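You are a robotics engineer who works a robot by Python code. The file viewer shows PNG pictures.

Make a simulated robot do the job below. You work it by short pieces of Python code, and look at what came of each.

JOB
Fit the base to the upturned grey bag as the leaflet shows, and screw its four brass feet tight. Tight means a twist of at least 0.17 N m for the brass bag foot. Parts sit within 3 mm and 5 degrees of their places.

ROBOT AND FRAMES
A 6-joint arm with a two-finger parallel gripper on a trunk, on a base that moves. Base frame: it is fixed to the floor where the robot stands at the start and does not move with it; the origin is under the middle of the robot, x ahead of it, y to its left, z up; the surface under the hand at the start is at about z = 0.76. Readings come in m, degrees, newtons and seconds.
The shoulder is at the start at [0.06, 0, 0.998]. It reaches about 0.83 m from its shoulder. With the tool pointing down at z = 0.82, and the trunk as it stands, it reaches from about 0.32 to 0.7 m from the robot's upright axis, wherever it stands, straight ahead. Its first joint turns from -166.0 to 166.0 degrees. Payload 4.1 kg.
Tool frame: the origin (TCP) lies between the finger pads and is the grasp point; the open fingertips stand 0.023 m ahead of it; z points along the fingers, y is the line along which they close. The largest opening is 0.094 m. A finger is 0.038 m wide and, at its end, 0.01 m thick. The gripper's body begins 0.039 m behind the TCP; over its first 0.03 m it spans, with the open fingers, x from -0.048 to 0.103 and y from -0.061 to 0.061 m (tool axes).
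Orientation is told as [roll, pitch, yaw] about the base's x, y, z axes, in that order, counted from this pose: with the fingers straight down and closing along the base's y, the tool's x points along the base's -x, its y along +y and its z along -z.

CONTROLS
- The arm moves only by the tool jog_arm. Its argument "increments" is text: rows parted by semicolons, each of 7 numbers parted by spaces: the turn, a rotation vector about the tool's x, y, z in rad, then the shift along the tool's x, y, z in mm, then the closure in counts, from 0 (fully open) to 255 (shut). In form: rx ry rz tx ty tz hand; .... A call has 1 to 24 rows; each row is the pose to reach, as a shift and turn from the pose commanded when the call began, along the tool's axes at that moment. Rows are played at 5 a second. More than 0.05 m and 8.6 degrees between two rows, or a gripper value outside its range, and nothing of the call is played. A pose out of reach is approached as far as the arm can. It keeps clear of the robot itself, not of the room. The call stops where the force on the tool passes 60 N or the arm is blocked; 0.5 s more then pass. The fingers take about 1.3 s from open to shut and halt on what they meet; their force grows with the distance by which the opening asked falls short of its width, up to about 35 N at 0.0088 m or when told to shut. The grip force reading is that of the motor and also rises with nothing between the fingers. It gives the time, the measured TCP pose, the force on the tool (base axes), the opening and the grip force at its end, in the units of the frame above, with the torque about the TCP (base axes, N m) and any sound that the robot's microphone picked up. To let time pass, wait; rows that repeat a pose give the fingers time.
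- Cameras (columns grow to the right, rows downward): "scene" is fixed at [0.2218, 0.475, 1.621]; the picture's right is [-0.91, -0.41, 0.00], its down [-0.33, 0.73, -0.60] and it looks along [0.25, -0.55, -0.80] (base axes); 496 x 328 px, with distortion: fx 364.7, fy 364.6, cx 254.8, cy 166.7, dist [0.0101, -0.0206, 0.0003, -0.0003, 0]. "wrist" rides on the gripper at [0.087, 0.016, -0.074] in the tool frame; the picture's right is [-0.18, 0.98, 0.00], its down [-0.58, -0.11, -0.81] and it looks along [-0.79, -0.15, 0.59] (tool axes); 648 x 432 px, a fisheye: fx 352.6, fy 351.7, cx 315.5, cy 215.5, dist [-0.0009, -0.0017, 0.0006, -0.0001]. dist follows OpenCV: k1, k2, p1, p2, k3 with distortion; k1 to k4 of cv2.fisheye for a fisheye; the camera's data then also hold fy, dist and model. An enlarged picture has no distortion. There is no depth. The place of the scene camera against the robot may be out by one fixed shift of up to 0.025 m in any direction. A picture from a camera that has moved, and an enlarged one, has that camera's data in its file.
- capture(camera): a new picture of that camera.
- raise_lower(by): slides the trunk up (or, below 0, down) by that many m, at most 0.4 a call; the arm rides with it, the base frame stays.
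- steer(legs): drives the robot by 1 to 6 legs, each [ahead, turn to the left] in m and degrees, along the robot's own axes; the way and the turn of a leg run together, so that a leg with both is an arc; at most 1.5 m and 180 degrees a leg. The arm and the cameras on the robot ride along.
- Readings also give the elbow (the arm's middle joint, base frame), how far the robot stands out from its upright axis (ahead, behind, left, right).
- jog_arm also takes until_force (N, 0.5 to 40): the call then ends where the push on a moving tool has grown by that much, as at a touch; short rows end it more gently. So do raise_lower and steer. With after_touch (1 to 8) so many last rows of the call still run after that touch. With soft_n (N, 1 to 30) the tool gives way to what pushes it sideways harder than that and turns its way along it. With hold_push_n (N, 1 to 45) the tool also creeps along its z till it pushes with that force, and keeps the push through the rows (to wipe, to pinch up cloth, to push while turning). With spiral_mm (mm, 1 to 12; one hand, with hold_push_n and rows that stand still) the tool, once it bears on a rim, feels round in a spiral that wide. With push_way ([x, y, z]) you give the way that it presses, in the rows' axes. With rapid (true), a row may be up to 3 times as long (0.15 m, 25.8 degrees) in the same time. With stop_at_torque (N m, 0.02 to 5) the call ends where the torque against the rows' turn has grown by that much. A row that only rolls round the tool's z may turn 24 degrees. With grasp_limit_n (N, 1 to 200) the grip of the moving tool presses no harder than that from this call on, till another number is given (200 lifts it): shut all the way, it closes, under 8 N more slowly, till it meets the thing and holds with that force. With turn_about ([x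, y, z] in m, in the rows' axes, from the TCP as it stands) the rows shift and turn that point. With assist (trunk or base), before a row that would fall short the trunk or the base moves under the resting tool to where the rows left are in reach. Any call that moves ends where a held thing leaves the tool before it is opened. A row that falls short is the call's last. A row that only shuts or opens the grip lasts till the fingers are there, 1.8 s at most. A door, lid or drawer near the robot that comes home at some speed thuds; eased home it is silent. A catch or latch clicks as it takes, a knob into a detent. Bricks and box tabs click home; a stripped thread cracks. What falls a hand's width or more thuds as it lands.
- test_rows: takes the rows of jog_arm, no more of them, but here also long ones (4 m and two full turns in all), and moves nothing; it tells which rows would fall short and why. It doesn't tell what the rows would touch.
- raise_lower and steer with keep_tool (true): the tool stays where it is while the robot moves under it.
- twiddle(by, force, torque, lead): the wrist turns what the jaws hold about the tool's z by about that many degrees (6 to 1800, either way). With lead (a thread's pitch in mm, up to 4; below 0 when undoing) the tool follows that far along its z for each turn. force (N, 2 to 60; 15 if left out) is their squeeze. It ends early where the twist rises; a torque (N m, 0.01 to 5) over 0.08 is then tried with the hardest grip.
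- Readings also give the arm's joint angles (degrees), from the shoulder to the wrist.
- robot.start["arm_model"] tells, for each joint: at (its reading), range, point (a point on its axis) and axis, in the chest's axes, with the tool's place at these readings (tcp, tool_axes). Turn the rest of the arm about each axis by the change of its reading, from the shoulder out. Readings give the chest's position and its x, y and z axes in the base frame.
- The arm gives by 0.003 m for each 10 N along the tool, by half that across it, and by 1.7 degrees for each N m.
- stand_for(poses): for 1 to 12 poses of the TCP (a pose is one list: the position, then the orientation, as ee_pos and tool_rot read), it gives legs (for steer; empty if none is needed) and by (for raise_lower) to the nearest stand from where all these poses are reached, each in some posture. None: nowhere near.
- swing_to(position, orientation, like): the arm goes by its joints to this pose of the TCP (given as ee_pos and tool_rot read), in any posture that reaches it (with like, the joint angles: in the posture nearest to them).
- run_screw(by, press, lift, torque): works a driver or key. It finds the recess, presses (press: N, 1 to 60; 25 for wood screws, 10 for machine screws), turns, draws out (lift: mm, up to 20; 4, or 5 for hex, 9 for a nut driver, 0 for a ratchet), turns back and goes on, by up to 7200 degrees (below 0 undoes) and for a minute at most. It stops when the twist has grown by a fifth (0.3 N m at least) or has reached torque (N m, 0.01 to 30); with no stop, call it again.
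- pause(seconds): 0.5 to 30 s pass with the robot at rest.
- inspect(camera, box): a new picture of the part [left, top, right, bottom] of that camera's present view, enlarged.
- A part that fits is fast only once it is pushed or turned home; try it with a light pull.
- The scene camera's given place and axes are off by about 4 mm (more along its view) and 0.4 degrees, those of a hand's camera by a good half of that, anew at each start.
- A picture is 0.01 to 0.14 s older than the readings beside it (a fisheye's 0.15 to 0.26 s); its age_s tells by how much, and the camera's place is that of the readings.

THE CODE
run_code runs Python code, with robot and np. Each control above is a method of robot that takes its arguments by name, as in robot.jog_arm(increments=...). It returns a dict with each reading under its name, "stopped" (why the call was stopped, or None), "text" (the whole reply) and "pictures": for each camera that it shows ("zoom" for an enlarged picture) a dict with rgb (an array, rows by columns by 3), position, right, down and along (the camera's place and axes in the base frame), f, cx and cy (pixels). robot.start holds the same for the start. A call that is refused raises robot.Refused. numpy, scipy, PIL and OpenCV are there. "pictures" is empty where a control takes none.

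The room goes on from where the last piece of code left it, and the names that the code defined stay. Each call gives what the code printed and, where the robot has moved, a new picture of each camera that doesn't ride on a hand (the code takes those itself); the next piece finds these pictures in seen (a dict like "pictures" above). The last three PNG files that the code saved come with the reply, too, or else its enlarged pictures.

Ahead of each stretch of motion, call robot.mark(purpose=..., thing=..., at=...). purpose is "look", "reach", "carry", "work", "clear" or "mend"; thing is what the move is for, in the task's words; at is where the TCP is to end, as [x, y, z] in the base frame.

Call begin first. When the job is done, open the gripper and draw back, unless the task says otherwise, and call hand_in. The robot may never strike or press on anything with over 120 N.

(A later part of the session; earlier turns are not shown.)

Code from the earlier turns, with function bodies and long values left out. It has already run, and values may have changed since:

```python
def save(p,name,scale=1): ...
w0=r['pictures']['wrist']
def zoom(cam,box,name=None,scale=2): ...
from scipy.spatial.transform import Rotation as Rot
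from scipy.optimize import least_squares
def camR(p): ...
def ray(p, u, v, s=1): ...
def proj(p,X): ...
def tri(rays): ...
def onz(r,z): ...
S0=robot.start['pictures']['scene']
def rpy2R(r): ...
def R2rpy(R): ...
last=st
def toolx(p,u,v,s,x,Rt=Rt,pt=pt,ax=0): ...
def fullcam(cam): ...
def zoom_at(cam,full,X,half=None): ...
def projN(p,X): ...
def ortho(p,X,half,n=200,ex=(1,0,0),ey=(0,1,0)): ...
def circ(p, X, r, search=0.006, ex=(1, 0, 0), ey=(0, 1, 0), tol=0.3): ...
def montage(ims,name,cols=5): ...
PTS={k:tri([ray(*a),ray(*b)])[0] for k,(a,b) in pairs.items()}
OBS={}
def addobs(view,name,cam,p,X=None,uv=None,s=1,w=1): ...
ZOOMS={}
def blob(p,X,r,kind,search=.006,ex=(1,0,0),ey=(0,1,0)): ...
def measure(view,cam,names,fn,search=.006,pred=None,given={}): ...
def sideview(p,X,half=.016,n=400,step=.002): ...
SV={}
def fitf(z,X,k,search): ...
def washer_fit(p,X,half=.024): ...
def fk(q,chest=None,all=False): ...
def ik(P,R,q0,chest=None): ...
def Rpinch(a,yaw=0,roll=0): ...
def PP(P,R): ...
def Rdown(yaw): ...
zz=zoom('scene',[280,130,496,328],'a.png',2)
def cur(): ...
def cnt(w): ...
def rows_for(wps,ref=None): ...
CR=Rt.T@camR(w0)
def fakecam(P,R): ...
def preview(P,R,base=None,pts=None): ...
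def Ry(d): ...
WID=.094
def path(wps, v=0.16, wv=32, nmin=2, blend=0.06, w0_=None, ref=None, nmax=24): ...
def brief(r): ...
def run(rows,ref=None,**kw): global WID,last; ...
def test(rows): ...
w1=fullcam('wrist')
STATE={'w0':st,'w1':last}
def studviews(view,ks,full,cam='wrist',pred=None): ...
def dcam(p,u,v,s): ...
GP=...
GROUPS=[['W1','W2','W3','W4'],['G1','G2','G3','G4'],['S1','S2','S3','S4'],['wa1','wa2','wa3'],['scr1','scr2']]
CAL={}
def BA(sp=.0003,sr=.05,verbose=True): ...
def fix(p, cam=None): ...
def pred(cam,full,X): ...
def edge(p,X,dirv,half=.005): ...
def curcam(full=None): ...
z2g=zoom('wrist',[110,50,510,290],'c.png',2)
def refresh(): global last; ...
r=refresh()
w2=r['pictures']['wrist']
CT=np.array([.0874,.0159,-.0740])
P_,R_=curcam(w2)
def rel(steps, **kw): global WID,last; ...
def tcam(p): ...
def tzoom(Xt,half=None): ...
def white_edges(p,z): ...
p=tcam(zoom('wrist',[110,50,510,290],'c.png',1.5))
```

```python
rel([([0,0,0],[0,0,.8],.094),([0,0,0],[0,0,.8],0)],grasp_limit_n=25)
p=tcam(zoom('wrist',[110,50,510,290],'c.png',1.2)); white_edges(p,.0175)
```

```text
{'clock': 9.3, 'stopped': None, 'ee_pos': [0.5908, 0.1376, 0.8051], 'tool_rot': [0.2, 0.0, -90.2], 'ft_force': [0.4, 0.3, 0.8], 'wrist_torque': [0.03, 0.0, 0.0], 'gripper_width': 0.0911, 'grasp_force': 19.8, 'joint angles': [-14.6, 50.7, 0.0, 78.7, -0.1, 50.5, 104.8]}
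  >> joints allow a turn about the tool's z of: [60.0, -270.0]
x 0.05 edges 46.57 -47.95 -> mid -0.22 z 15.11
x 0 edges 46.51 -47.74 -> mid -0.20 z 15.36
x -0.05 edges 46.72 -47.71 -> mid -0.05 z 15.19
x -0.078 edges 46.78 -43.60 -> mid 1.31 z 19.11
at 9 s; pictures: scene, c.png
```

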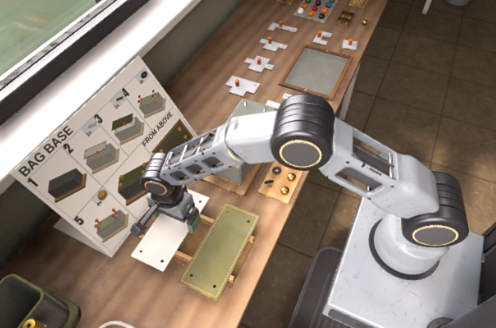

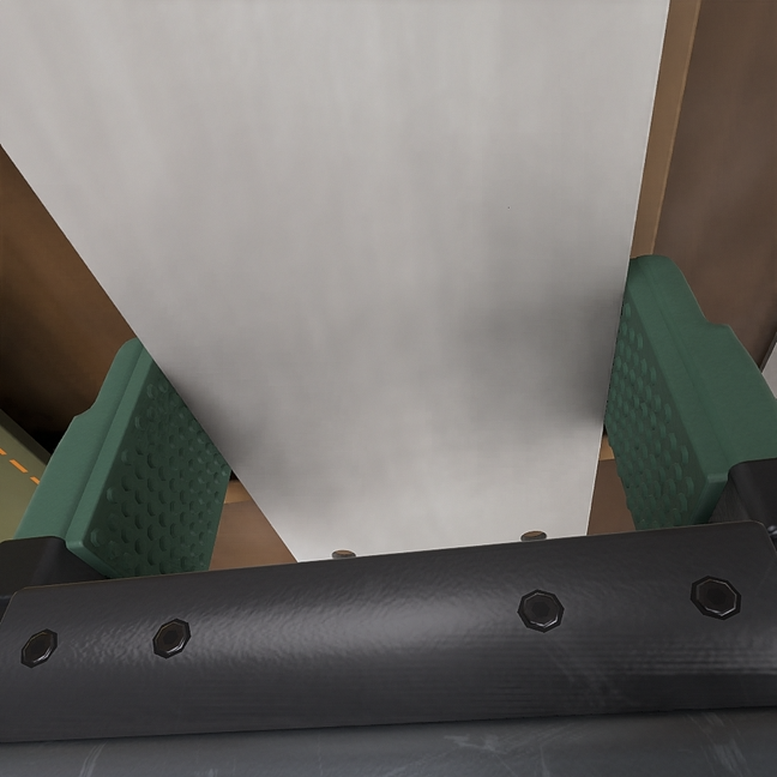

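```python
Rw_=Rdown(-90.05)
tgt=np.array([.5398,-.1617,.911])
robot.mark(purpose='carry',thing='white stiffener board',at=[.5398,-.1617,.894])
rows=path([([.590,.137,.85],Rw_,0),([.58,.095,.935],Rw_,0),([.543,-.145,.935],Rw_,0),(tgt,Rw_,0)],v=.14,blend=.05,w0_=0); print(len(rows),test(rows))
print(np.array([r[0] for r in rows]))
run(rows+[rows[-1]])
p=tcam(zoom('wrist',[110,50,510,290],'c.png',1.2)); white_edges(p,.0155)
sz=fix(zoom('scene',[195,105,285,185],'b.png',2.4))
```

```text
19 every row is in reach
[[ 0.5906  0.1374  0.8136]
 [ 0.5901  0.1363  0.8314]
 [ 0.5889  0.1321  0.8544]
 [ 0.5868  0.1237  0.8763]
 [ 0.5844  0.1133  0.8976]
 [ 0.5818  0.1016  0.9172]
 [ 0.5788  0.0858  0.9301]
 [ 0.5754  0.0648  0.9344]
 [ 0.5717  0.0414  0.935 ]
 [ 0.5681  0.0177  0.935 ]
 [ 0.5644 -0.006   0.935 ]
 [ 0.5608 -0.0297  0.935 ]
 [ 0.5571 -0.0534  0.935 ]
 [ 0.5535 -0.0771  0.935 ]
 [ 0.5498 -0.1008  0.9349]
 [ 0.5462 -0.1238  0.9336]
 [ 0.5429 -0.144   0.9269]
 [ 0.5408 -0.1564  0.9167]
 [ 0.5398 -0.1617  0.911 ]]
{'clock': 13.5, 'stopped': None, 'ee_pos': [0.5386, -0.1609, 0.91], 'tool_rot': [-0.4, 0.2, -90.1], 'ft_force': [-0.1, 1.2, -1.1], 'wrist_torque': [-0.01, 0.0, -0.02], 'gripper_width': 0.0911, 'grasp_force': 20.5, 'joint angles': [18.6, 33.6, 0.0, 88.7, 0.1, 58.1, 71.5]}
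  >> joints allow a turn about the tool's z of: [100.0, -240.0]
x 0.05 edges 45.94 -46.48 -> mid -0.19 z 15.10
x 0 edges 45.88 -46.27 -> mid -0.17 z 15.36
x -0.05 edges 46.09 -46.27 -> mid -0.02 z 15.16
x -0.078 edges 48.49 -48.07 -> mid 1.00 z 11.36
at 14 s; pictures: scene, c.png, b.png
```

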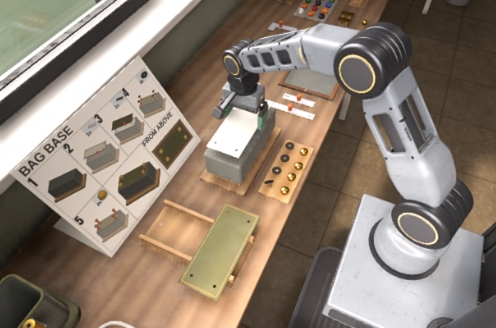

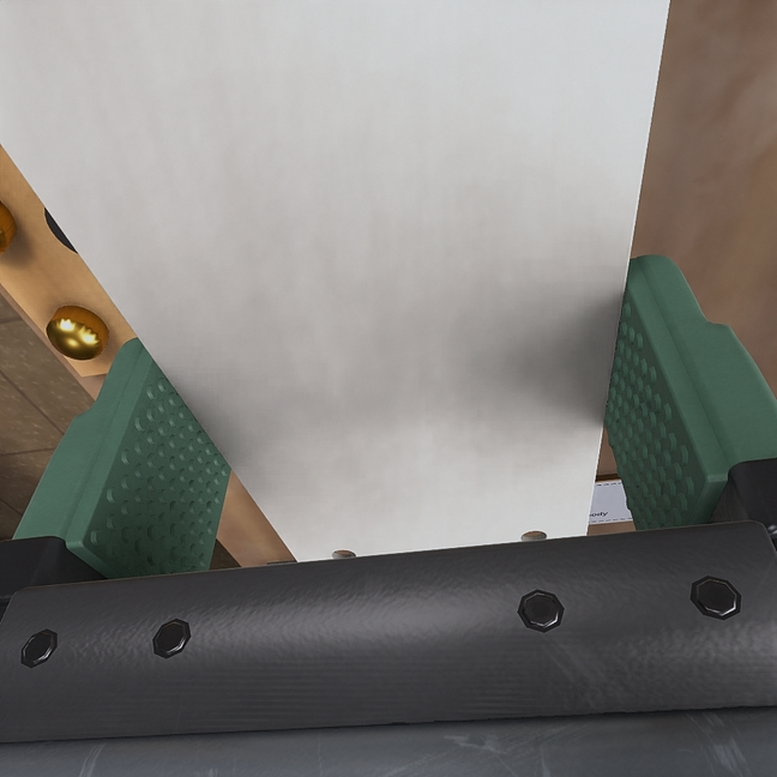

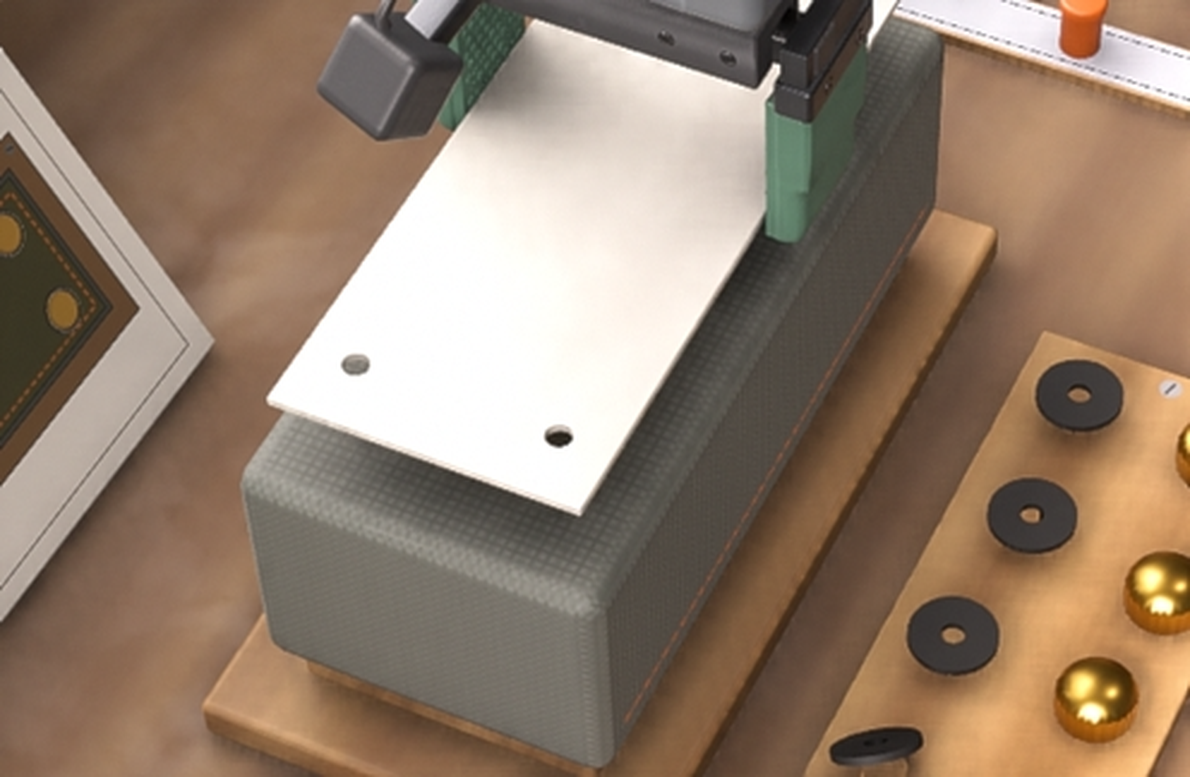

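```python
def szoom(X,half=None): return fix(zoom_at('scene',fix(S0),np.array(X,float),half))
def est():
    P,R=curcam(); Pf,Rf=fk(last['joint angles']); Pe,Re=cur()
    print('cam',P,R2rpy(R).round(2),'fk',Pf,R2rpy(Rf).round(2),'ee',Pe)
    return P,R
def check_white():
    P,R=est(); ims=[]
    for k,t in [('S1',[-.0667,.03,.0152]),('S2',[-.0667,-.03,.0152]),('S3',[.1133,-.0303,.0152]),('S4',[.1133,.0297,.0152])]:
        X=P+R@t; print(k,'by readings',(1000*(X-PTS[k])).round(1))
        if k in('S3','S4'):
            z=szoom(X); Xc,r,e,vis=circ(z,X,.004); ims.append(vis); print('   by scene',(1000*(Xc-PTS[k])).round(1),round(r*2000,2))
        if k in('S2','S3'):
            z=szoom(X); print('   near edge',1000*(edge(z,X+[-.016,0,0],[-1,0,0],.004)-PTS[k])[0]+16); ims.append(ortho(z,X+[-.01,0,0],.03,260))
    montage(ims,'a.png')
check_white()
```

```text
cam [ 0.5395 -0.1619  0.9105] [ -0.47   0.29 -90.07] fk [ 0.5399 -0.1609  0.9113] [ -0.35   0.21 -90.15] ee [ 0.5386 -0.1609  0.91  ]
S1 by readings [-0.4 -0.5  9. ]
S2 by readings [-0.6 -0.6  9.6]
   near edge -0.01942984541071624
S3 by readings [-0.8 -0.2 10.5]
   by scene [-0.2 -0.8 10.5] 7.55
   near edge -0.18805648572585554
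S4 by readings [-0.7 -0.1 10. ]
   by scene [-0.1 -0.8 10. ] 7.57
at 14 s; pictures: a.png
```

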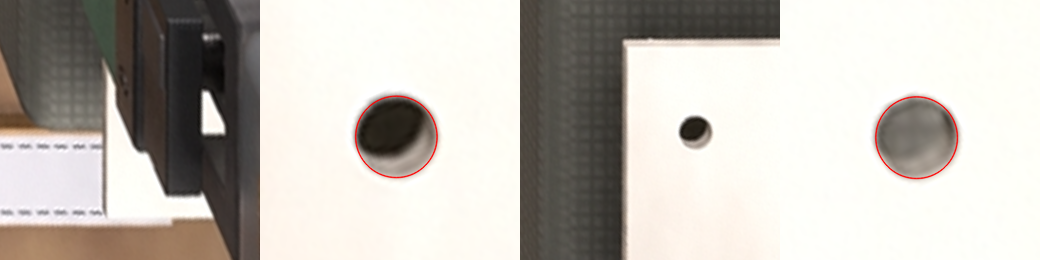

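```python
rel([([0,0,0],[.4,.3,d],0) for d in (3,6,8.5,11,13.5,16)],until_force=4)
est()
sz=fix(zoom('scene',[195,105,285,185],'b.png',2.4))
p=tcam(zoom('wrist',[110,50,510,290],'c.png',1.2)); white_edges(p,.0155)
```

```text
{'clock': 15.2, 'stopped': None, 'ee_pos': [0.5394, -0.1603, 0.8952], 'tool_rot': [-0.4, 0.1, -90.2], 'ft_force': [0.9, 0.0, -0.2], 'wrist_torque': [0.0, -0.01, -0.04], 'gripper_width': 0.0911, 'grasp_force': 20.2, 'joint angles': [18.5, 35.0, 0.0, 89.4, 0.1, 55.9, 71.6]}
  >> joints allow a turn about the tool's z of: [100.0, -240.0]
cam [ 0.5395 -0.1611  0.894 ] [ -0.45   0.31 -90.21] fk [ 0.5407 -0.1602  0.8952] [ -0.26   0.17 -90.16] ee [ 0.5394 -0.1603  0.8952]
x 0.05 edges 45.94 -46.48 -> mid -0.19 z 15.10
x 0 edges 45.91 -46.27 -> mid -0.15 z 15.33
x -0.05 edges 46.06 -46.24 -> mid -0.03 z 15.22
x -0.078 edges 46.33 -47.80 -> mid -0.33 z 13.52
at 15 s; pictures: scene, b.png, c.png
```

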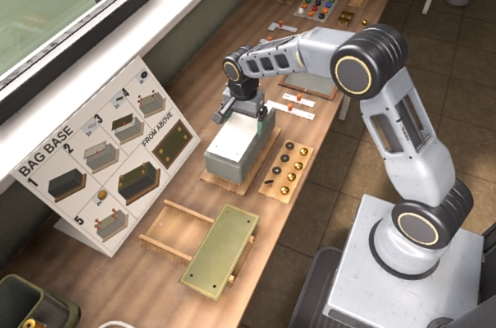

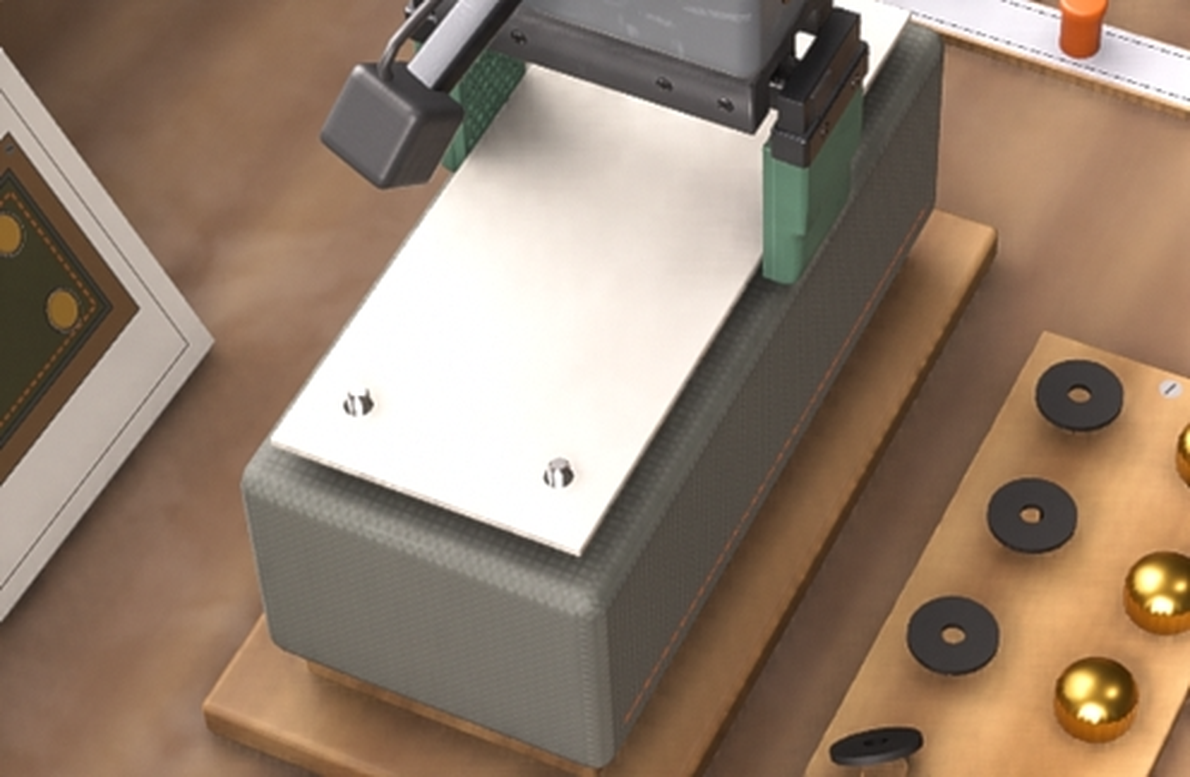

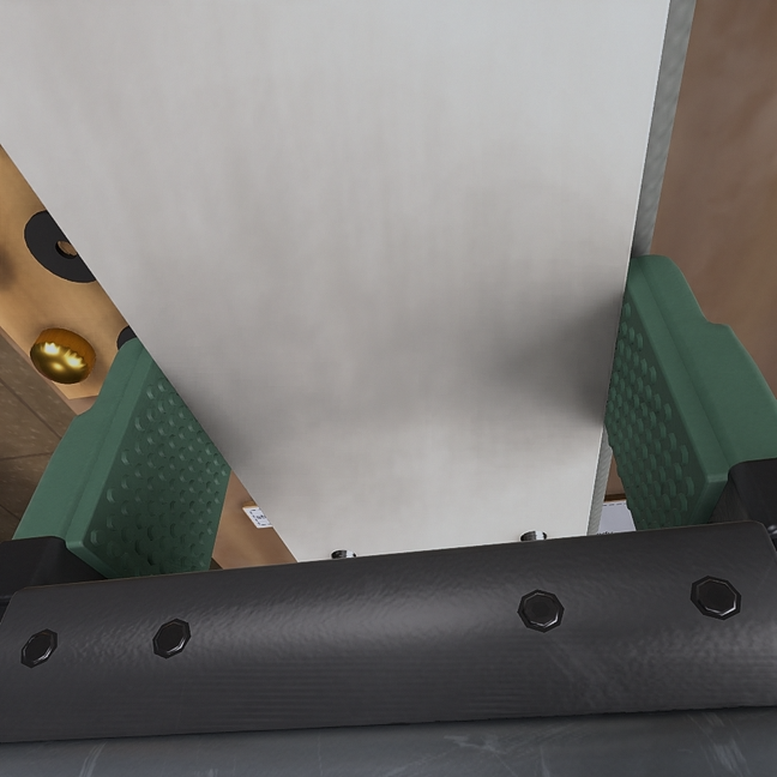

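```python
GE=np.array([.4008,.1612,.7883])  # near edge of the green base, underside
def pinch_pose(a,w,d,below):
    R=Rpinch(a); tip=GE+[d,0,-below]
    return tip-R@np.array([0,-w/2,.023]),R
def ok(P,R,dx,dz):
    r=robot.stand_for(poses=[PP(np.array(P)+[dx,0,-dz],R)]); return 'ok' if (r['legs']==[] and r['by']==0) else '--'
opts=[(0,.06),(0,.08),(0,.1),(0,.12),(0,.15),(.04,0),(.06,0),(.08,0),(.04,.05)]
print(opts)
for a,w in [(10,.054),(14,.06),(18,.07)]:
    for d in [-.02,-.008,.013]:
        P,R=pinch_pose(a,w,d,.005); print(a,d,P,[ok(P,R,*o) for o in opts],ik(P,R,[-40,50,0,140,40,-80,90],[0,0,1.0877])[0])
f0=fix(zz)
for z in (.76,.8,.837): print([onz(ray(f0,u,v,2),z) for u,v in [(513,209),(392,568),(664,352)]])
```

```text
[(0, 0.06), (0, 0.08), (0, 0.1), (0, 0.12), (0, 0.15), (0.04, 0), (0.06, 0), (0.08, 0), (0.04, 0.05)]
10 -0.02 [0.3628 0.1612 0.8139] ['--', '--', '--', '--', '--', 'ok', 'ok', 'ok', 'ok'] [-51.4  68.4   0.  134.5  50.6 -94.5 107.7]
10 -0.008 [0.3748 0.1612 0.8139] ['--', '--', '--', '--', '--', 'ok', 'ok', 'ok', 'ok'] [-48.9  67.9   0.  133.4  48.1 -94.2 106. ]
10 0.013 [0.3958 0.1612 0.8139] ['ok', 'ok', 'ok', 'ok', 'ok', 'ok', 'ok', 'ok', 'ok'] [-44.9  67.2   0.  131.5  44.2 -93.4 103.1]
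14 -0.02 [0.3657 0.1612 0.818 ] ['--', '--', '--', '--', '--', 'ok', 'ok', 'ok', 'ok'] [-50.3  64.8   0.  136.4  48.3 -89.9 106.2]
14 -0.008 [0.3777 0.1612 0.818 ] ['--', '--', '--', '--', '--', 'ok', 'ok', 'ok', 'ok'] [-47.8  64.4   0.  135.4  46.  -89.5 104.5]
14 0.013 [0.3987 0.1612 0.818 ] ['ok', 'ok', 'ok', 'ok', 'ok', 'ok', 'ok', 'ok', 'ok'] [-44.   63.7   0.  133.3  42.4 -88.4 101.7]
18 -0.02 [0.3697 0.1612 0.8237] ['--', '--', '--', '--', '--', 'ok', 'ok', 'ok', 'ok'] [-48.7  60.8   0.  138.3  45.9 -85.  104.2]
18 -0.008 [0.3817 0.1612 0.8237] ['--', '--', '--', '--', '--', 'ok', 'ok', 'ok', 'ok'] [-46.4  60.4   0.  137.1  43.8 -84.4 102.6]
18 0.013 [0.4027 0.1612 0.8237] ['ok', 'ok', 'ok', 'ok', 'ok', 'ok', 'ok', 'ok', 'ok'] [-42.7  59.8   0.  134.9  40.6 -83.  100. ]
[array([ 0.1756, -0.152 ,  0.76  ]), array([0.1767, 0.1718, 0.76  ]), array([ 0.036 , -0.0718,  0.76  ])]
[array([ 0.1776, -0.1231,  0.8   ]), array([0.1787, 0.1854, 0.8   ]), array([ 0.0446, -0.0467,  0.8   ])]
[array([ 0.1795, -0.0964,  0.837 ]), array([0.1805, 0.198 , 0.837 ]), array([ 0.0526, -0.0235,  0.837 ])]
at 15 s; pictures: scene
```

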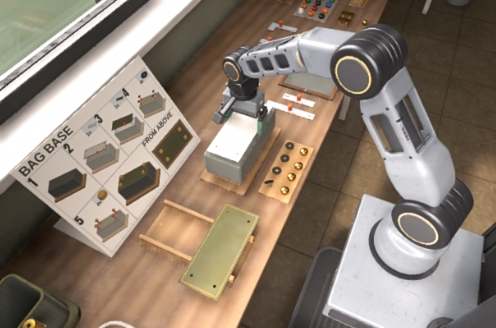

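```python
robot.mark(purpose='clear',thing='white stiffener board',at=[.535,-.13,.97])
rel([([0,0,0],[0,0,0],.094),([0,0,0],[0,0,0],.094),([0,0,0],[0,0,-6],.094),([0,0,0],[0,0,-20],.094),([0,0,0],[6,-1,-42],.094),([0,0,0],[18,-3,-63],.094),([0,0,0],[30,-5,-75],.094)])
w3=fullcam('wrist'); save(w3,'a.png',1.5); STATE['w3']=last
sz=fix(zoom('scene',[195,105,285,185],'b.png',2))
montage(studviews('w3',['S1','S2'],w3,pred=pred),'c.png')
```

```text
{'clock': 17.0, 'stopped': None, 'ee_pos': [0.5367, -0.13, 0.9709], 'tool_rot': [-0.3, 0.1, -90.1], 'ft_force': [-0.4, 0.4, 0.7], 'wrist_torque': [0.02, 0.0, -0.01], 'gripper_width': 0.094, 'grasp_force': 0.0, 'joint angles': [15.3, 27.1, 0.0, 88.2, 0.0, 65.0, 74.8]}
  >> joints allow a turn about the tool's z of: [90.0, -240.0]
at 17 s; pictures: scene, a.png, b.png, c.png
```

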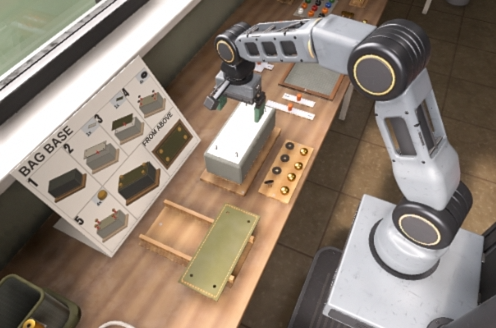

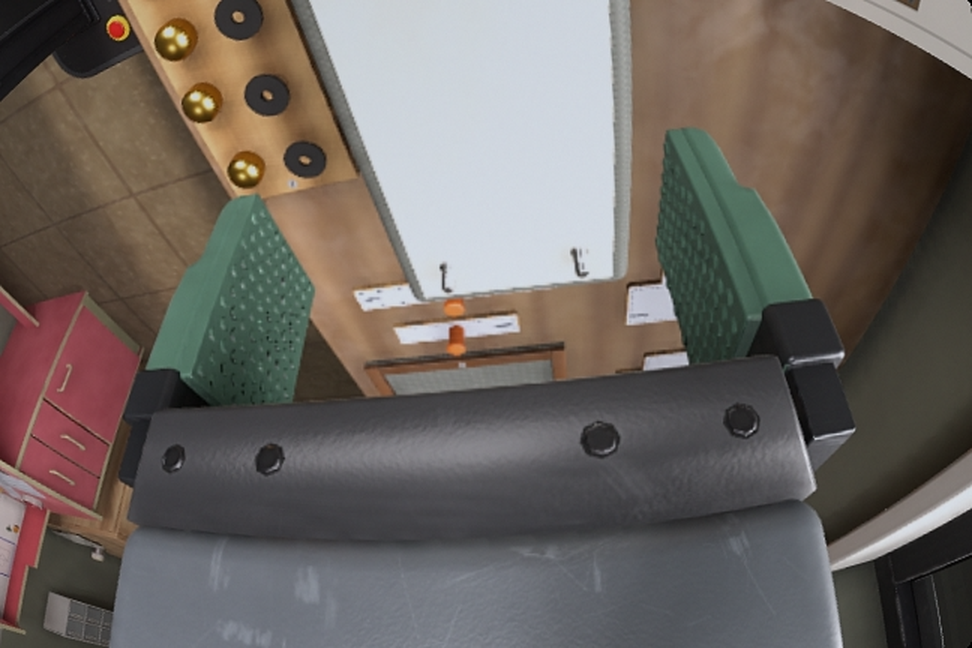

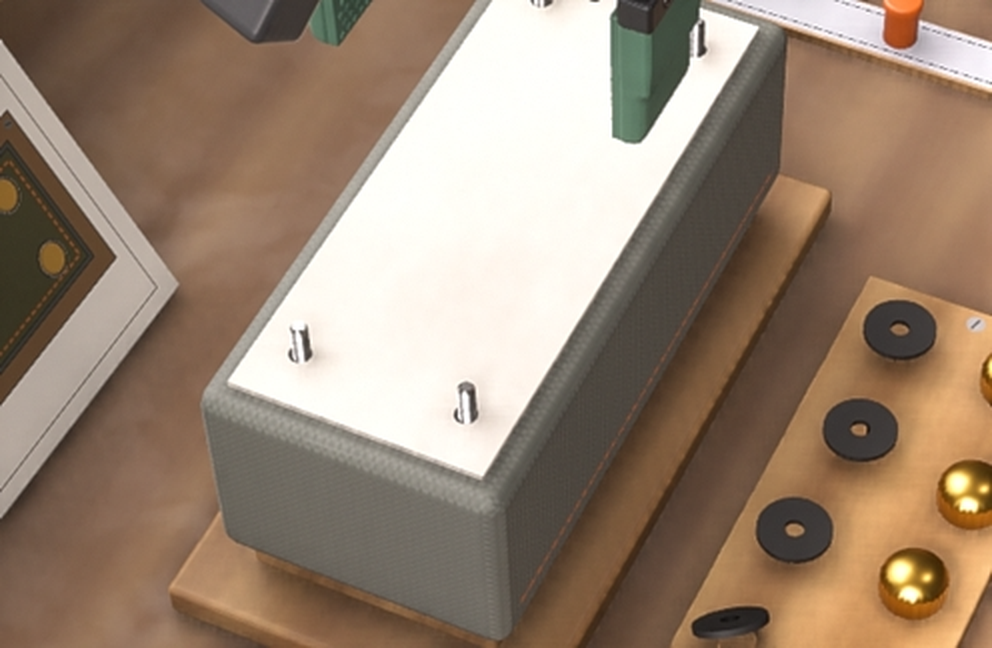

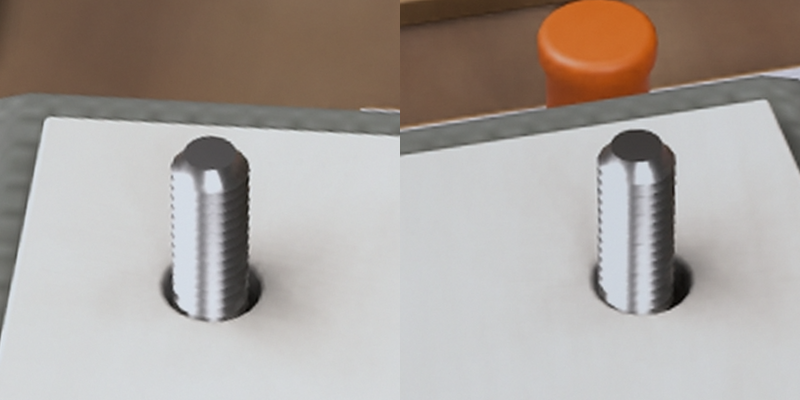

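```python
for k,(u,v) in {'S1':(210,153),'S2':(235.5,145)}.items(): addobs('w3',k,'wrist',ZOOMS[('w3',k)],SV[('w3',k)](u,v))
measure('w3','wrist',['wa1','wa2','wa3','scr1'],'a.png',pred=pred)
w3parts=zoom('wrist',[90,0,230,140])
BA(sp=.0006,sr=.1)
# height of stud top over the stiffener
for k,(u,v) in {'S1':(213,287),'S2':(242,283)}.items():
    p=ZOOMS[('w3',k)]; q=fix(p); d=camR(q)@camR(p).T@(SV[('w3',k)](u,v)-p['position']); o=q['position']; X=PTS[k]; t=((X-o)[:2]@d[:2])/(d[:2]@d[:2]); print(k,o+t*d)
print('floor at cabinet',onz(ray(fix(w3),85,295,1.5),0),onz(ray(fix(w3),0,250,1.5),0),onz(ray(fix(w3),0,120,1.5),0))
ch=[-.055,0,.9977]
Ppre,Rpre=pinch_pose(10,.094,-.025,-.03); qpre,e=ik(Ppre,Rpre,[-40,50,0,140,40,-80,90],ch); print(Ppre,qpre)
qa=np.array(last['joint angles'])
for t in np.linspace(0,1,11):
    P,R=fk(qa+(qpre-qa)*t,ch); tips=np.array([P+R@[sx*.019,sy*.057,.023] for sx in(-1,1) for sy in(-1,1)]); print(round(t,1),P,tips[tips[:,2].argmin()],'cam',P+R@CT)
```

```text
w3 wa1 [ 0.4131 -0.2062  0.7813] d=28.62 e=0.00 off [-4.6  2.9  0. ]
w3 wa2 [ 0.4088 -0.1558  0.7813] d=28.39 e=0.00 off [-4.9  4.1  0. ]
w3 wa3 [ 0.4133 -0.1042  0.7813] d=28.26 e=0.00 off [-4.8  5.2  0. ]
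w3 scr1 [ 0.3905 -0.2296  0.7704] d=7.15 e=0.00 off [-5.   2.5  0. ]
  res w0 wa2 0.21
  res w0 wa3 0.28
  res w1 wa3 0.22
  res w3 wa2 0.31
  res w3 wa3 0.43
cost 115.40950475751441 258 102
wrist (tool axes) mm [-5.1011  0.7153  2.9615] [0.2658 0.8768 0.9989] [-0.0088  0.36    0.1141] [0.0756 0.1056 0.0699]
scene [ -2.2464 -16.5743 -14.0297] [1.808  1.7011 2.1196] [-0.2511 -0.4632  0.0095]
w0 [-0.03  1.24  0.87] [ 0.026  0.038 -0.017]
w1 [-0.16  0.94  0.88] [ 0.067  0.086 -0.007]
w2 [-0.32  0.25  1.46] [-0.093  0.053 -0.023]
w3 [ 0.52 -2.4  -3.17] [-0.1   -0.231  0.172]
[[ 0.0253  0.0385 -0.0472]
 [ 0.0253  0.0212 -0.0472]
 [ 0.0175  0.047   0.022 ]
 [ 0.018   0.0469 -0.0286]]
G1 [0.4809 0.0713 0.7934] [0.5 0.6 1.2]
G2 [0.4213 0.0712 0.7933] [0.5 0.7 1.2]
G3 [0.4213 0.2499 0.7933] [0.7 0.9 1.2]
G4 [0.4808 0.2498 0.7933] [0.7 0.9 1.2]
S1 [ 0.5699 -0.2264  0.8871] [0.5 0.6 1.2]
S2 [ 0.5103 -0.2263  0.8871] [0.5 0.6 1.2]
S3 [ 0.5102 -0.0477  0.887 ] [0.4 0.5 1.2]
S4 [ 0.5697 -0.0478  0.8871] [0.4 0.6 1.2]
W1 [0.6197 0.0712 0.7926] [0.5 0.7 1.2]
W2 [0.5602 0.0712 0.7925] [0.5 0.7 1.2]
W3 [0.5602 0.2498 0.7926] [0.7 0.9 1.2]
W4 [0.6197 0.2498 0.7926] [0.7 0.9 1.3]
scr1 [ 0.3993 -0.2343  0.7699] [0.6 0.6 1.2]
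scr2 [ 0.3995 -0.04    0.7699] [0.5 0.6 1.2]
scrB [ 0.4777 -0.0102  0.7761] [0.4 0.6 1.2]
wa1 [ 0.4212 -0.2113  0.781 ] [0.6 0.6 1.2]
wa2 [ 0.417  -0.1623  0.7811] [0.5 0.6 1.2]
wa3 [ 0.4212 -0.1121  0.7811] [0.5 0.5 1.2]
S1 [ 0.5684 -0.2265  0.8734]
S2 [ 0.5074 -0.2255  0.8738]
floor at cabinet [-1.1104 -0.9934  0.    ] [-1.349 -0.665  0.   ] [-0.8392 -0.2441  0.    ]
[0.3613 0.1612 0.8686] [-41.5  34.1   0.  145.6  41.6 -79.7  89.8]
0.0 [ 0.4811 -0.1302  0.9709] [ 0.5379 -0.1493  0.9476] cam [ 0.4975 -0.043   1.0449]
0.1 [ 0.5067 -0.075   0.9355] [ 0.4542 -0.0947  0.904 ] cam [0.5091 0.0104 1.0134]
0.2 [ 0.5215 -0.0204  0.9055] [ 0.4742 -0.0395  0.8663] cam [0.512  0.0623 0.9857]
0.3 [0.5259 0.0299 0.8808] [0.4842 0.0125 0.8351] cam [0.5061 0.1103 0.9615]
0.4 [0.5208 0.0735 0.8612] [0.485 0.058 0.81 ] cam [0.4922 0.1525 0.9407]
0.5 [0.5072 0.1087 0.8466] [0.4778 0.0948 0.7911] cam [0.471  0.1874 0.9232]
0.6 [0.4868 0.1345 0.8375] [0.4642 0.1217 0.7787] cam [0.4435 0.2143 0.9092]
0.7 [0.4607 0.1513 0.8345] [0.4457 0.1384 0.7733] cam [0.4108 0.2332 0.8991]
0.8 [0.4305 0.1601 0.8382] [0.4238 0.1459 0.7759] cam [0.3739 0.2444 0.8935]
0.9 [0.3971 0.1625 0.8495] [0.3996 0.1462 0.7873] cam [0.3338 0.2491 0.8928]
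1.0 [0.3612 0.1609 0.8683] [0.3739 0.1418 0.8082] cam [0.2912 0.2483 0.8969]
at 17 s; pictures: a.png
```

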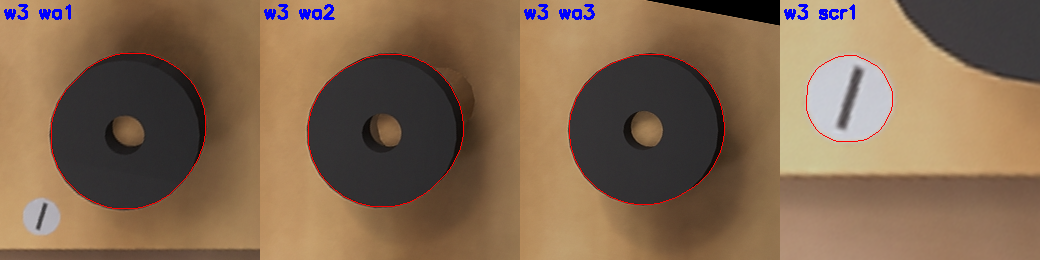

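```python
VS={'w0':([.0006]*3,.1),'w1':([.001,.002,.0015],.6),'w2':([.0007,.0007,.002],.15),'w3':([.001,.005,.005],.2)}
def BA(verbose=True):
    names=sorted({k for (_,k) in OBS if sum(1 for (v,kk) in OBS if kk==k)>=2}); views=sorted({v for (v,_),o in OBS.items() if o[0]=='wrist'})
    nv=len(views); x0=np.r_[np.zeros(12+6*nv),[.024,.042,-.045,.024,.025,-.045,.019,.047,.023,.019,.047,-.028],np.concatenate([PTS[k] for k in names])]
    o1=12+6*nv;o2=o1+12
    SP=np.array([VS.get(v,VS['w0'])[0] for v in views]); SR=np.radians([[VS.get(v,VS['w0'])[1]]*3 for v in views])
    def f(x,rep=False):
        P=dict(zip(names,x[o2:].reshape(-1,3))); res=[]; Rw=Rot.from_rotvec(x[3:6]).as_matrix(); Rs=Rot.from_rotvec(x[9:12]).as_matrix()
        VR={v:Rot.from_rotvec(x[15+6*i:18+6*i]).as_matrix() for i,v in enumerate(views)}
        for (v,k),(cam,pos,R,d,w) in OBS.items():
            if k not in P: continue
            if cam=='wrist':
                i=views.index(v); o=pos+R@x[0:3]+x[12+6*i:15+6*i]; dd=VR[v]@R@Rw@d; sg=.00012
            else: o=pos+x[6:9]; dd=R@Rs@d; sg=.00015
            if k.startswith('wa'): sg*=2
            e=np.cross(P[k]-o,dd); res+=list(e/sg*w)
            if rep and np.linalg.norm(e)>.0002: print('  res',v,k,round(1000*np.linalg.norm(e),2))
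        G=x[o1:o2].reshape(4,3)
        for (dl,dr),g in zip(GP,G):
            o=CT+CR@x[0:3]
            res+=list(np.cross(g*[1,-1,1]-o,CR@Rw@dl)/.0002)+list(np.cross(g-o,CR@Rw@dr)/.0002)
        res+=[(G[0,0]-G[1,0])/.0001,(G[0,2]-G[1,2])/.0001,(G[2,1]-.0475)/.0003,(G[3,1]-G[2,1])/.0002,(G[2,0]-.0185)/.0007,(G[3,0]-.0185)/.0007,(G[2,2]-.0225)/.0005]
        for d,sg_ in TIPS: res+=list(np.cross(G[2]*sg_-o,CR@Rw@d)/.0002)
        for g in GROUPS:
            z=np.array([P[k][2] for k in g if k in P]); res+=list((z-z.mean())/.0001)
        for a in 'WGS':
            for i,j,L in [(1,2,.06),(4,3,.06),(1,4,.18),(2,3,.18),(1,3,np.hypot(.06,.18)),(2,4,np.hypot(.06,.18))]:
                res.append((np.linalg.norm(P[a+str(i)]-P[a+str(j)])-L)/.0002)
        res+=list(x[0:3]/.003)+list(x[3:6]/np.radians(.25))+list(x[6:9]/.012)+list(x[9:12]/np.radians(.4))
        V=x[12:o1].reshape(-1,6); res+=list((V[:,:3]/SP).ravel())+list((V[:,3:]/SR).ravel())
        return np.array(res)
    s=least_squares(f,x0,x_scale=.001); x=s.x; sd=np.sqrt(np.diag(np.linalg.inv(s.jac.T@s.jac)))
    CAL.update(wt=x[0:3],wR=Rot.from_rotvec(x[3:6]).as_matrix(),st=x[6:9],sR=Rot.from_rotvec(x[9:12]).as_matrix())
    PTS.update(dict(zip(names,x[o2:].reshape(-1,3))))
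    if verbose:
        f(x,True); print('cost',2*s.cost,len(s.fun),len(x))
        print('wrist (tool axes) mm',1000*CR@x[:3],1000*sd[:3],np.degrees(x[3:6]),np.degrees(sd[3:6])); print('scene',1000*x[6:9],1000*sd[6:9],np.degrees(x[9:12]))
        for i,v in enumerate(views): print(v,(1000*x[12+6*i:15+6*i]).round(2),np.degrees(x[15+6*i:18+6*i]).round(3))
        print(x[o1:o2].reshape(4,3))
        for i,k in enumerate(names): print(k,PTS[k],(1000*sd[o2+3*i:o2+3*i+3]).round(1))
TIPS=[(dcam(z2g,u,v,2),np.array(s)) for (u,v),s in [((259,561),(1,-1,1)),((386,748),(-1,-1,1)),((1043,435),(1,1,1)),((1008,668),(-1,1,1))]]
BA()
for Pb,a in [([.41,.161,.94],25),([.39,.161,.92],20),([.385,.161,.91],25)]:
    qb,e=ik(np.array(Pb),Rpinch(a),[-40,20,0,140,40,-50,90],ch); print(Pb,a,qb,e)
    for t in np.linspace(0,1,11):
        P,R=fk(qa+(qb-qa)*t,ch); tips=np.array([P+R@[sx*.019,sy*.057,.023] for sx in(-1,1) for sy in(-1,1)]); print(round(t,1),P,tips[tips[:,2].argmin()])
```

```text
cost 21.816911885328597 270 102
wrist (tool axes) mm [-3.1252  1.2315  1.8162] [0.2528 0.4763 0.6852] [0.0553 0.1959 0.1136] [0.1037 0.1036 0.0618]
scene [ -3.105  -12.4934  -9.8223] [1.7026 1.1796 1.4185] [-0.2941 -0.3394  0.0596]
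w0 [-0.24  0.05  0.23] [ 0.083  0.019 -0.012]
w1 [ 0.02 -0.2  -0.3 ] [ 0.051  0.099 -0.012]
w2 [-0.05  0.13 -0.76] [0.022 0.028 0.007]
w3 [ 0.78 -6.52 -6.15] [-0.07  -0.107  0.002]
[[ 0.0263  0.0393 -0.0479]
 [ 0.0262  0.0216 -0.0479]
 [ 0.0187  0.0477  0.0224]
 [ 0.0189  0.0477 -0.029 ]]
G1 [0.4802 0.0719 0.7906] [0.6 0.6 0.9]
G2 [0.4201 0.0719 0.7905] [0.6 0.6 0.9]
G3 [0.4205 0.252  0.7906] [0.8 0.6 0.9]
G4 [0.4805 0.2518 0.7905] [0.8 0.6 0.9]
S1 [ 0.5694 -0.2284  0.8849] [0.6 0.6 0.9]
S2 [ 0.5094 -0.2282  0.8849] [0.6 0.6 0.9]
S3 [ 0.5097 -0.0482  0.8849] [0.5 0.6 0.9]
S4 [ 0.5697 -0.0484  0.8849] [0.5 0.6 0.9]
W1 [0.6201 0.0715 0.7897] [0.6 0.7 1. ]
W2 [0.5601 0.0716 0.7897] [0.6 0.6 1. ]
W3 [0.5605 0.2516 0.7897] [0.8 0.6 1. ]
W4 [0.6205 0.2515 0.7896] [0.8 0.7 1. ]
scr1 [ 0.3973 -0.2361  0.7669] [0.7 0.6 0.9]
scr2 [ 0.3978 -0.0401  0.7669] [0.5 0.6 0.9]
scrB [ 0.4768 -0.0102  0.7731] [0.5 0.6 0.9]
wa1 [ 0.4195 -0.2131  0.7779] [0.6 0.6 0.9]
wa2 [ 0.4154 -0.1637  0.778 ] [0.6 0.6 0.9]
wa3 [ 0.4197 -0.1131  0.778 ] [0.6 0.6 0.9]
[0.41, 0.161, 0.94] 25 [-33.3  12.4   0.  139.5  46.7 -43.2  67.8] 0.0
0.0 [ 0.4811 -0.1302  0.9709] [ 0.5379 -0.1493  0.9476]
0.1 [ 0.5002 -0.0793  0.9568] [ 0.4478 -0.1001  0.9257]
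0.2 [ 0.5123 -0.0297  0.9462] [ 0.4652 -0.0509  0.9079]
0.3 [0.5177 0.0166 0.9388] [ 0.4762 -0.0039  0.8942]
0.4 [0.5167 0.0581 0.934 ] [0.4808 0.0388 0.8842]
0.5 [0.5098 0.0934 0.9311] [0.4796 0.0755 0.8772]
0.6 [0.4977 0.1217 0.9298] [0.473  0.1051 0.8728]
0.7 [0.4811 0.1426 0.9299] [0.4618 0.1267 0.8706]
0.8 [0.4605 0.1558 0.9315] [0.4467 0.1399 0.8707]
0.9 [0.4368 0.1617 0.9347] [0.4283 0.1448 0.8733]
1.0 [0.4104 0.1608 0.9401] [0.4072 0.1419 0.8787]
[0.39, 0.161, 0.92] 20 [-36.4  16.8   0.  143.7  42.9 -54.9  76. ] 0.0
0.0 [ 0.4811 -0.1302  0.9709] [ 0.5379 -0.1493  0.9476]
0.1 [ 0.5013 -0.0779  0.9508] [ 0.4489 -0.0985  0.9197]
0.2 [ 0.5136 -0.0267  0.9349] [ 0.4664 -0.0475  0.8964]
0.3 [0.518  0.021  0.9227] [0.4765 0.001  0.8778]
0.4 [0.5152 0.0635 0.9137] [0.4794 0.0448 0.8636]
0.5 [0.5058 0.0991 0.9075] [0.4759 0.0819 0.8532]
0.6 [0.4906 0.1271 0.904 ] [0.4667 0.1111 0.8465]
0.7 [0.4706 0.147  0.9032] [0.4528 0.1316 0.8433]
0.8 [0.4466 0.1589 0.9053] [0.4351 0.1433 0.8439]
0.9 [0.4194 0.1634 0.9108] [0.4146 0.1466 0.8489]
1.0 [0.3898 0.1613 0.9201] [0.3919 0.1803 0.8587]
[0.385, 0.161, 0.91] 25 [-36.2  16.    0.  143.6  44.9 -49.4  74.2] 0.0
0.0 [ 0.4811 -0.1302  0.9709] [ 0.5379 -0.1493  0.9476]
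0.1 [ 0.4999 -0.0772  0.9514] [ 0.4473 -0.0978  0.9206]
0.2 [ 0.5108 -0.0256  0.9357] [ 0.4631 -0.0463  0.8978]
0.3 [0.514  0.0224 0.9234] [0.4716 0.0025 0.8793]
0.4 [0.5102 0.065  0.9139] [0.4731 0.0465 0.8647]
0.5 [0.5    0.1007 0.9069] [0.4682 0.0837 0.8536]
0.6 [0.4844 0.1286 0.9021] [0.458  0.1128 0.8456]
0.7 [0.4642 0.1483 0.8997] [0.4433 0.1332 0.8408]
0.8 [0.4404 0.1599 0.8999] [0.4251 0.1445 0.8393]
0.9 [0.4138 0.1638 0.9031] [0.4043 0.147  0.8417]
1.0 [0.3851 0.1607 0.9099] [0.3819 0.1796 0.8486]
at 17 s; pictures: none, as the robot has not moved
```

```python
GE=np.array([.4003,.1619,.7875])
robot.mark(purpose='reach',thing='green leather base',at=[float(v) for v in pinch_pose(10,.054,.013,.005)[0]])
last=robot.steer(legs=[[-.06,0]]); print(last['text'])
Pb=np.array([.395,.162,.93]); qb,e=ik(Pb,Rpinch(22),[-40,20,0,140,40,-50,90]); print(qb,e)
if last['stopped'] is None and qb[3]<145:
    last=robot.swing_to(position=[float(v) for v in Pb],orientation=[68.,0.,-90.],like=[float(v) for v in qb]); brief(last)
    save(fullcam('wrist'),'a.png',1.5)
```

```text
clock: 18.2
ee_pos: [0.4744, -0.1313, 0.97]
tool_rot: [-0.4, 0.1, -90.2]
ft_force: [0.0, 0.3, -0.1]
wrist_torque: [-0.04, -0.03, -0.02]
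gripper_width: 0.094
grasp_force: 0.0
joint angles: [15.4, 27.2, 0.0, 88.1, 0.1, 65.1, 74.7]
elbow: [0.1694, -0.0447, 1.2593]
trunk travel left (down, up): [-0.428, 0.162]
robot x, y, heading: [-0.0604, 0.001, 0.0]
stands out: [0.597, 0.255, 0.276, 0.268]
chest position: [-0.0605, -0.0002, 0.9983]
chest axes: [[1.0, -0.0019, 0.0002], [0.0019, 1.0, 0.0], [-0.0002, 0.0, 1.0]]
[-35.   14.9   0.  141.6  44.2 -49.7  72.6] 0.0
{'clock': 21.1, 'stopped': None, 'ee_pos': [0.3943, 0.1628, 0.9292], 'tool_rot': [67.9, 0.0, -90.1], 'ft_force': [0.1, 0.6, -1.0], 'wrist_torque': [-0.01, -0.01, 0.0], 'gripper_width': 0.094, 'grasp_force': 0.0, 'joint angles': [-35.1, 14.6, 0.0, 141.7, 44.4, -49.6, 72.3]}
at 21 s; pictures: scene, a.png
```

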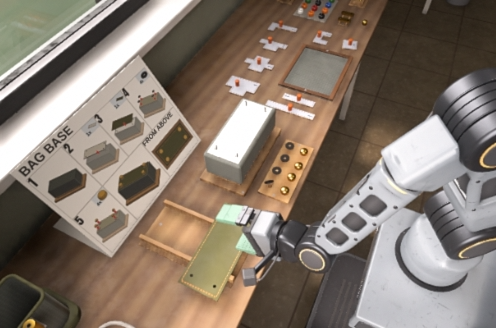

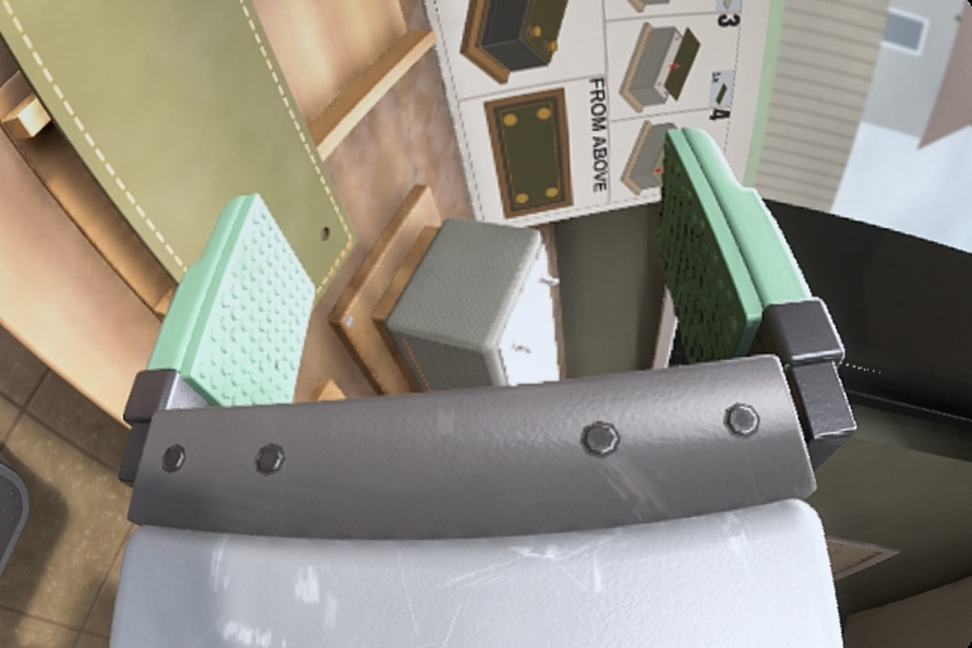

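```python
w4=fullcam('wrist'); ims=measure('w4','wrist',['G1','scrB'],'b.png',pred=pred); VS['w4']=([.001,.001,.001],.2)
P1,R1=pinch_pose(13,.054,-.013,-.035); P2,R2=pinch_pose(10,.054,-.010,.0045)
rows=path([(P1,R1,.054),(P2,R2,.054)],v=.10,blend=.1); rows+=[rows[-1]]; print(test(rows))
print([ik(r[0],r[1],last['joint angles'])[0][3] for r in rows])
```

```text
w4 G1 [0.4771 0.07   0.7894] d=7.91 e=0.04 off [-0.  -5.2  0. ]
w4 scrB [ 0.4734 -0.013   0.7718] d=7.08 e=0.00 off [-0.3 -6.2  0. ]
every row is in reach
[np.float64(142.1), np.float64(142.8), np.float64(143.3), np.float64(143.3), np.float64(142.5), np.float64(140.9), np.float64(139.3), np.float64(138.4), np.float64(138.4)]
at 21 s; pictures: scene, b.png
```

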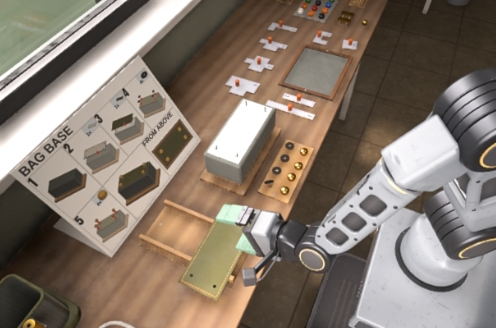

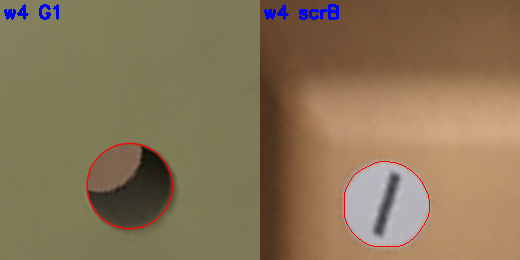

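```python
for k in [k for k in OBS if k[0]=='w4']: OBS.pop(k)
P2,R2=pinch_pose(10,.054,-.010,.002)
rows=path([(P1,R1,.054),(P2,R2,.054)],v=.09,blend=.1); rows+=[rows[-1]]
run(rows); est()
w5=fullcam('wrist'); save(w5,'a.png',1.5)
z5=zoom('wrist',[130,40,330,260],'c.png',1.7)
s5=szoom([.395,.162,.8]); save(s5,'b.png',2.4)
```

```text
{'clock': 23.2, 'stopped': None, 'ee_pos': [0.3752, 0.1608, 0.8167], 'tool_rot': [79.8, 0.1, -89.7], 'ft_force': [-0.2, 0.2, -0.3], 'wrist_torque': [-0.02, 0.03, 0.04], 'gripper_width': 0.0535, 'grasp_force': 0.1, 'joint angles': [-38.7, 46.3, 0.0, 138.8, 37.8, -83.8, 93.3]}
  >> joints allow a turn about the tool's z of: [70.0, -260.0]
cam [0.3754 0.1596 0.8171] [ 79.72  -0.03 -89.67] fk [0.3745 0.162  0.8177] [ 79.79   0.12 -89.57] ee [0.3752 0.1608 0.8167]
at 23 s; pictures: scene, a.png, c.png, b.png
```

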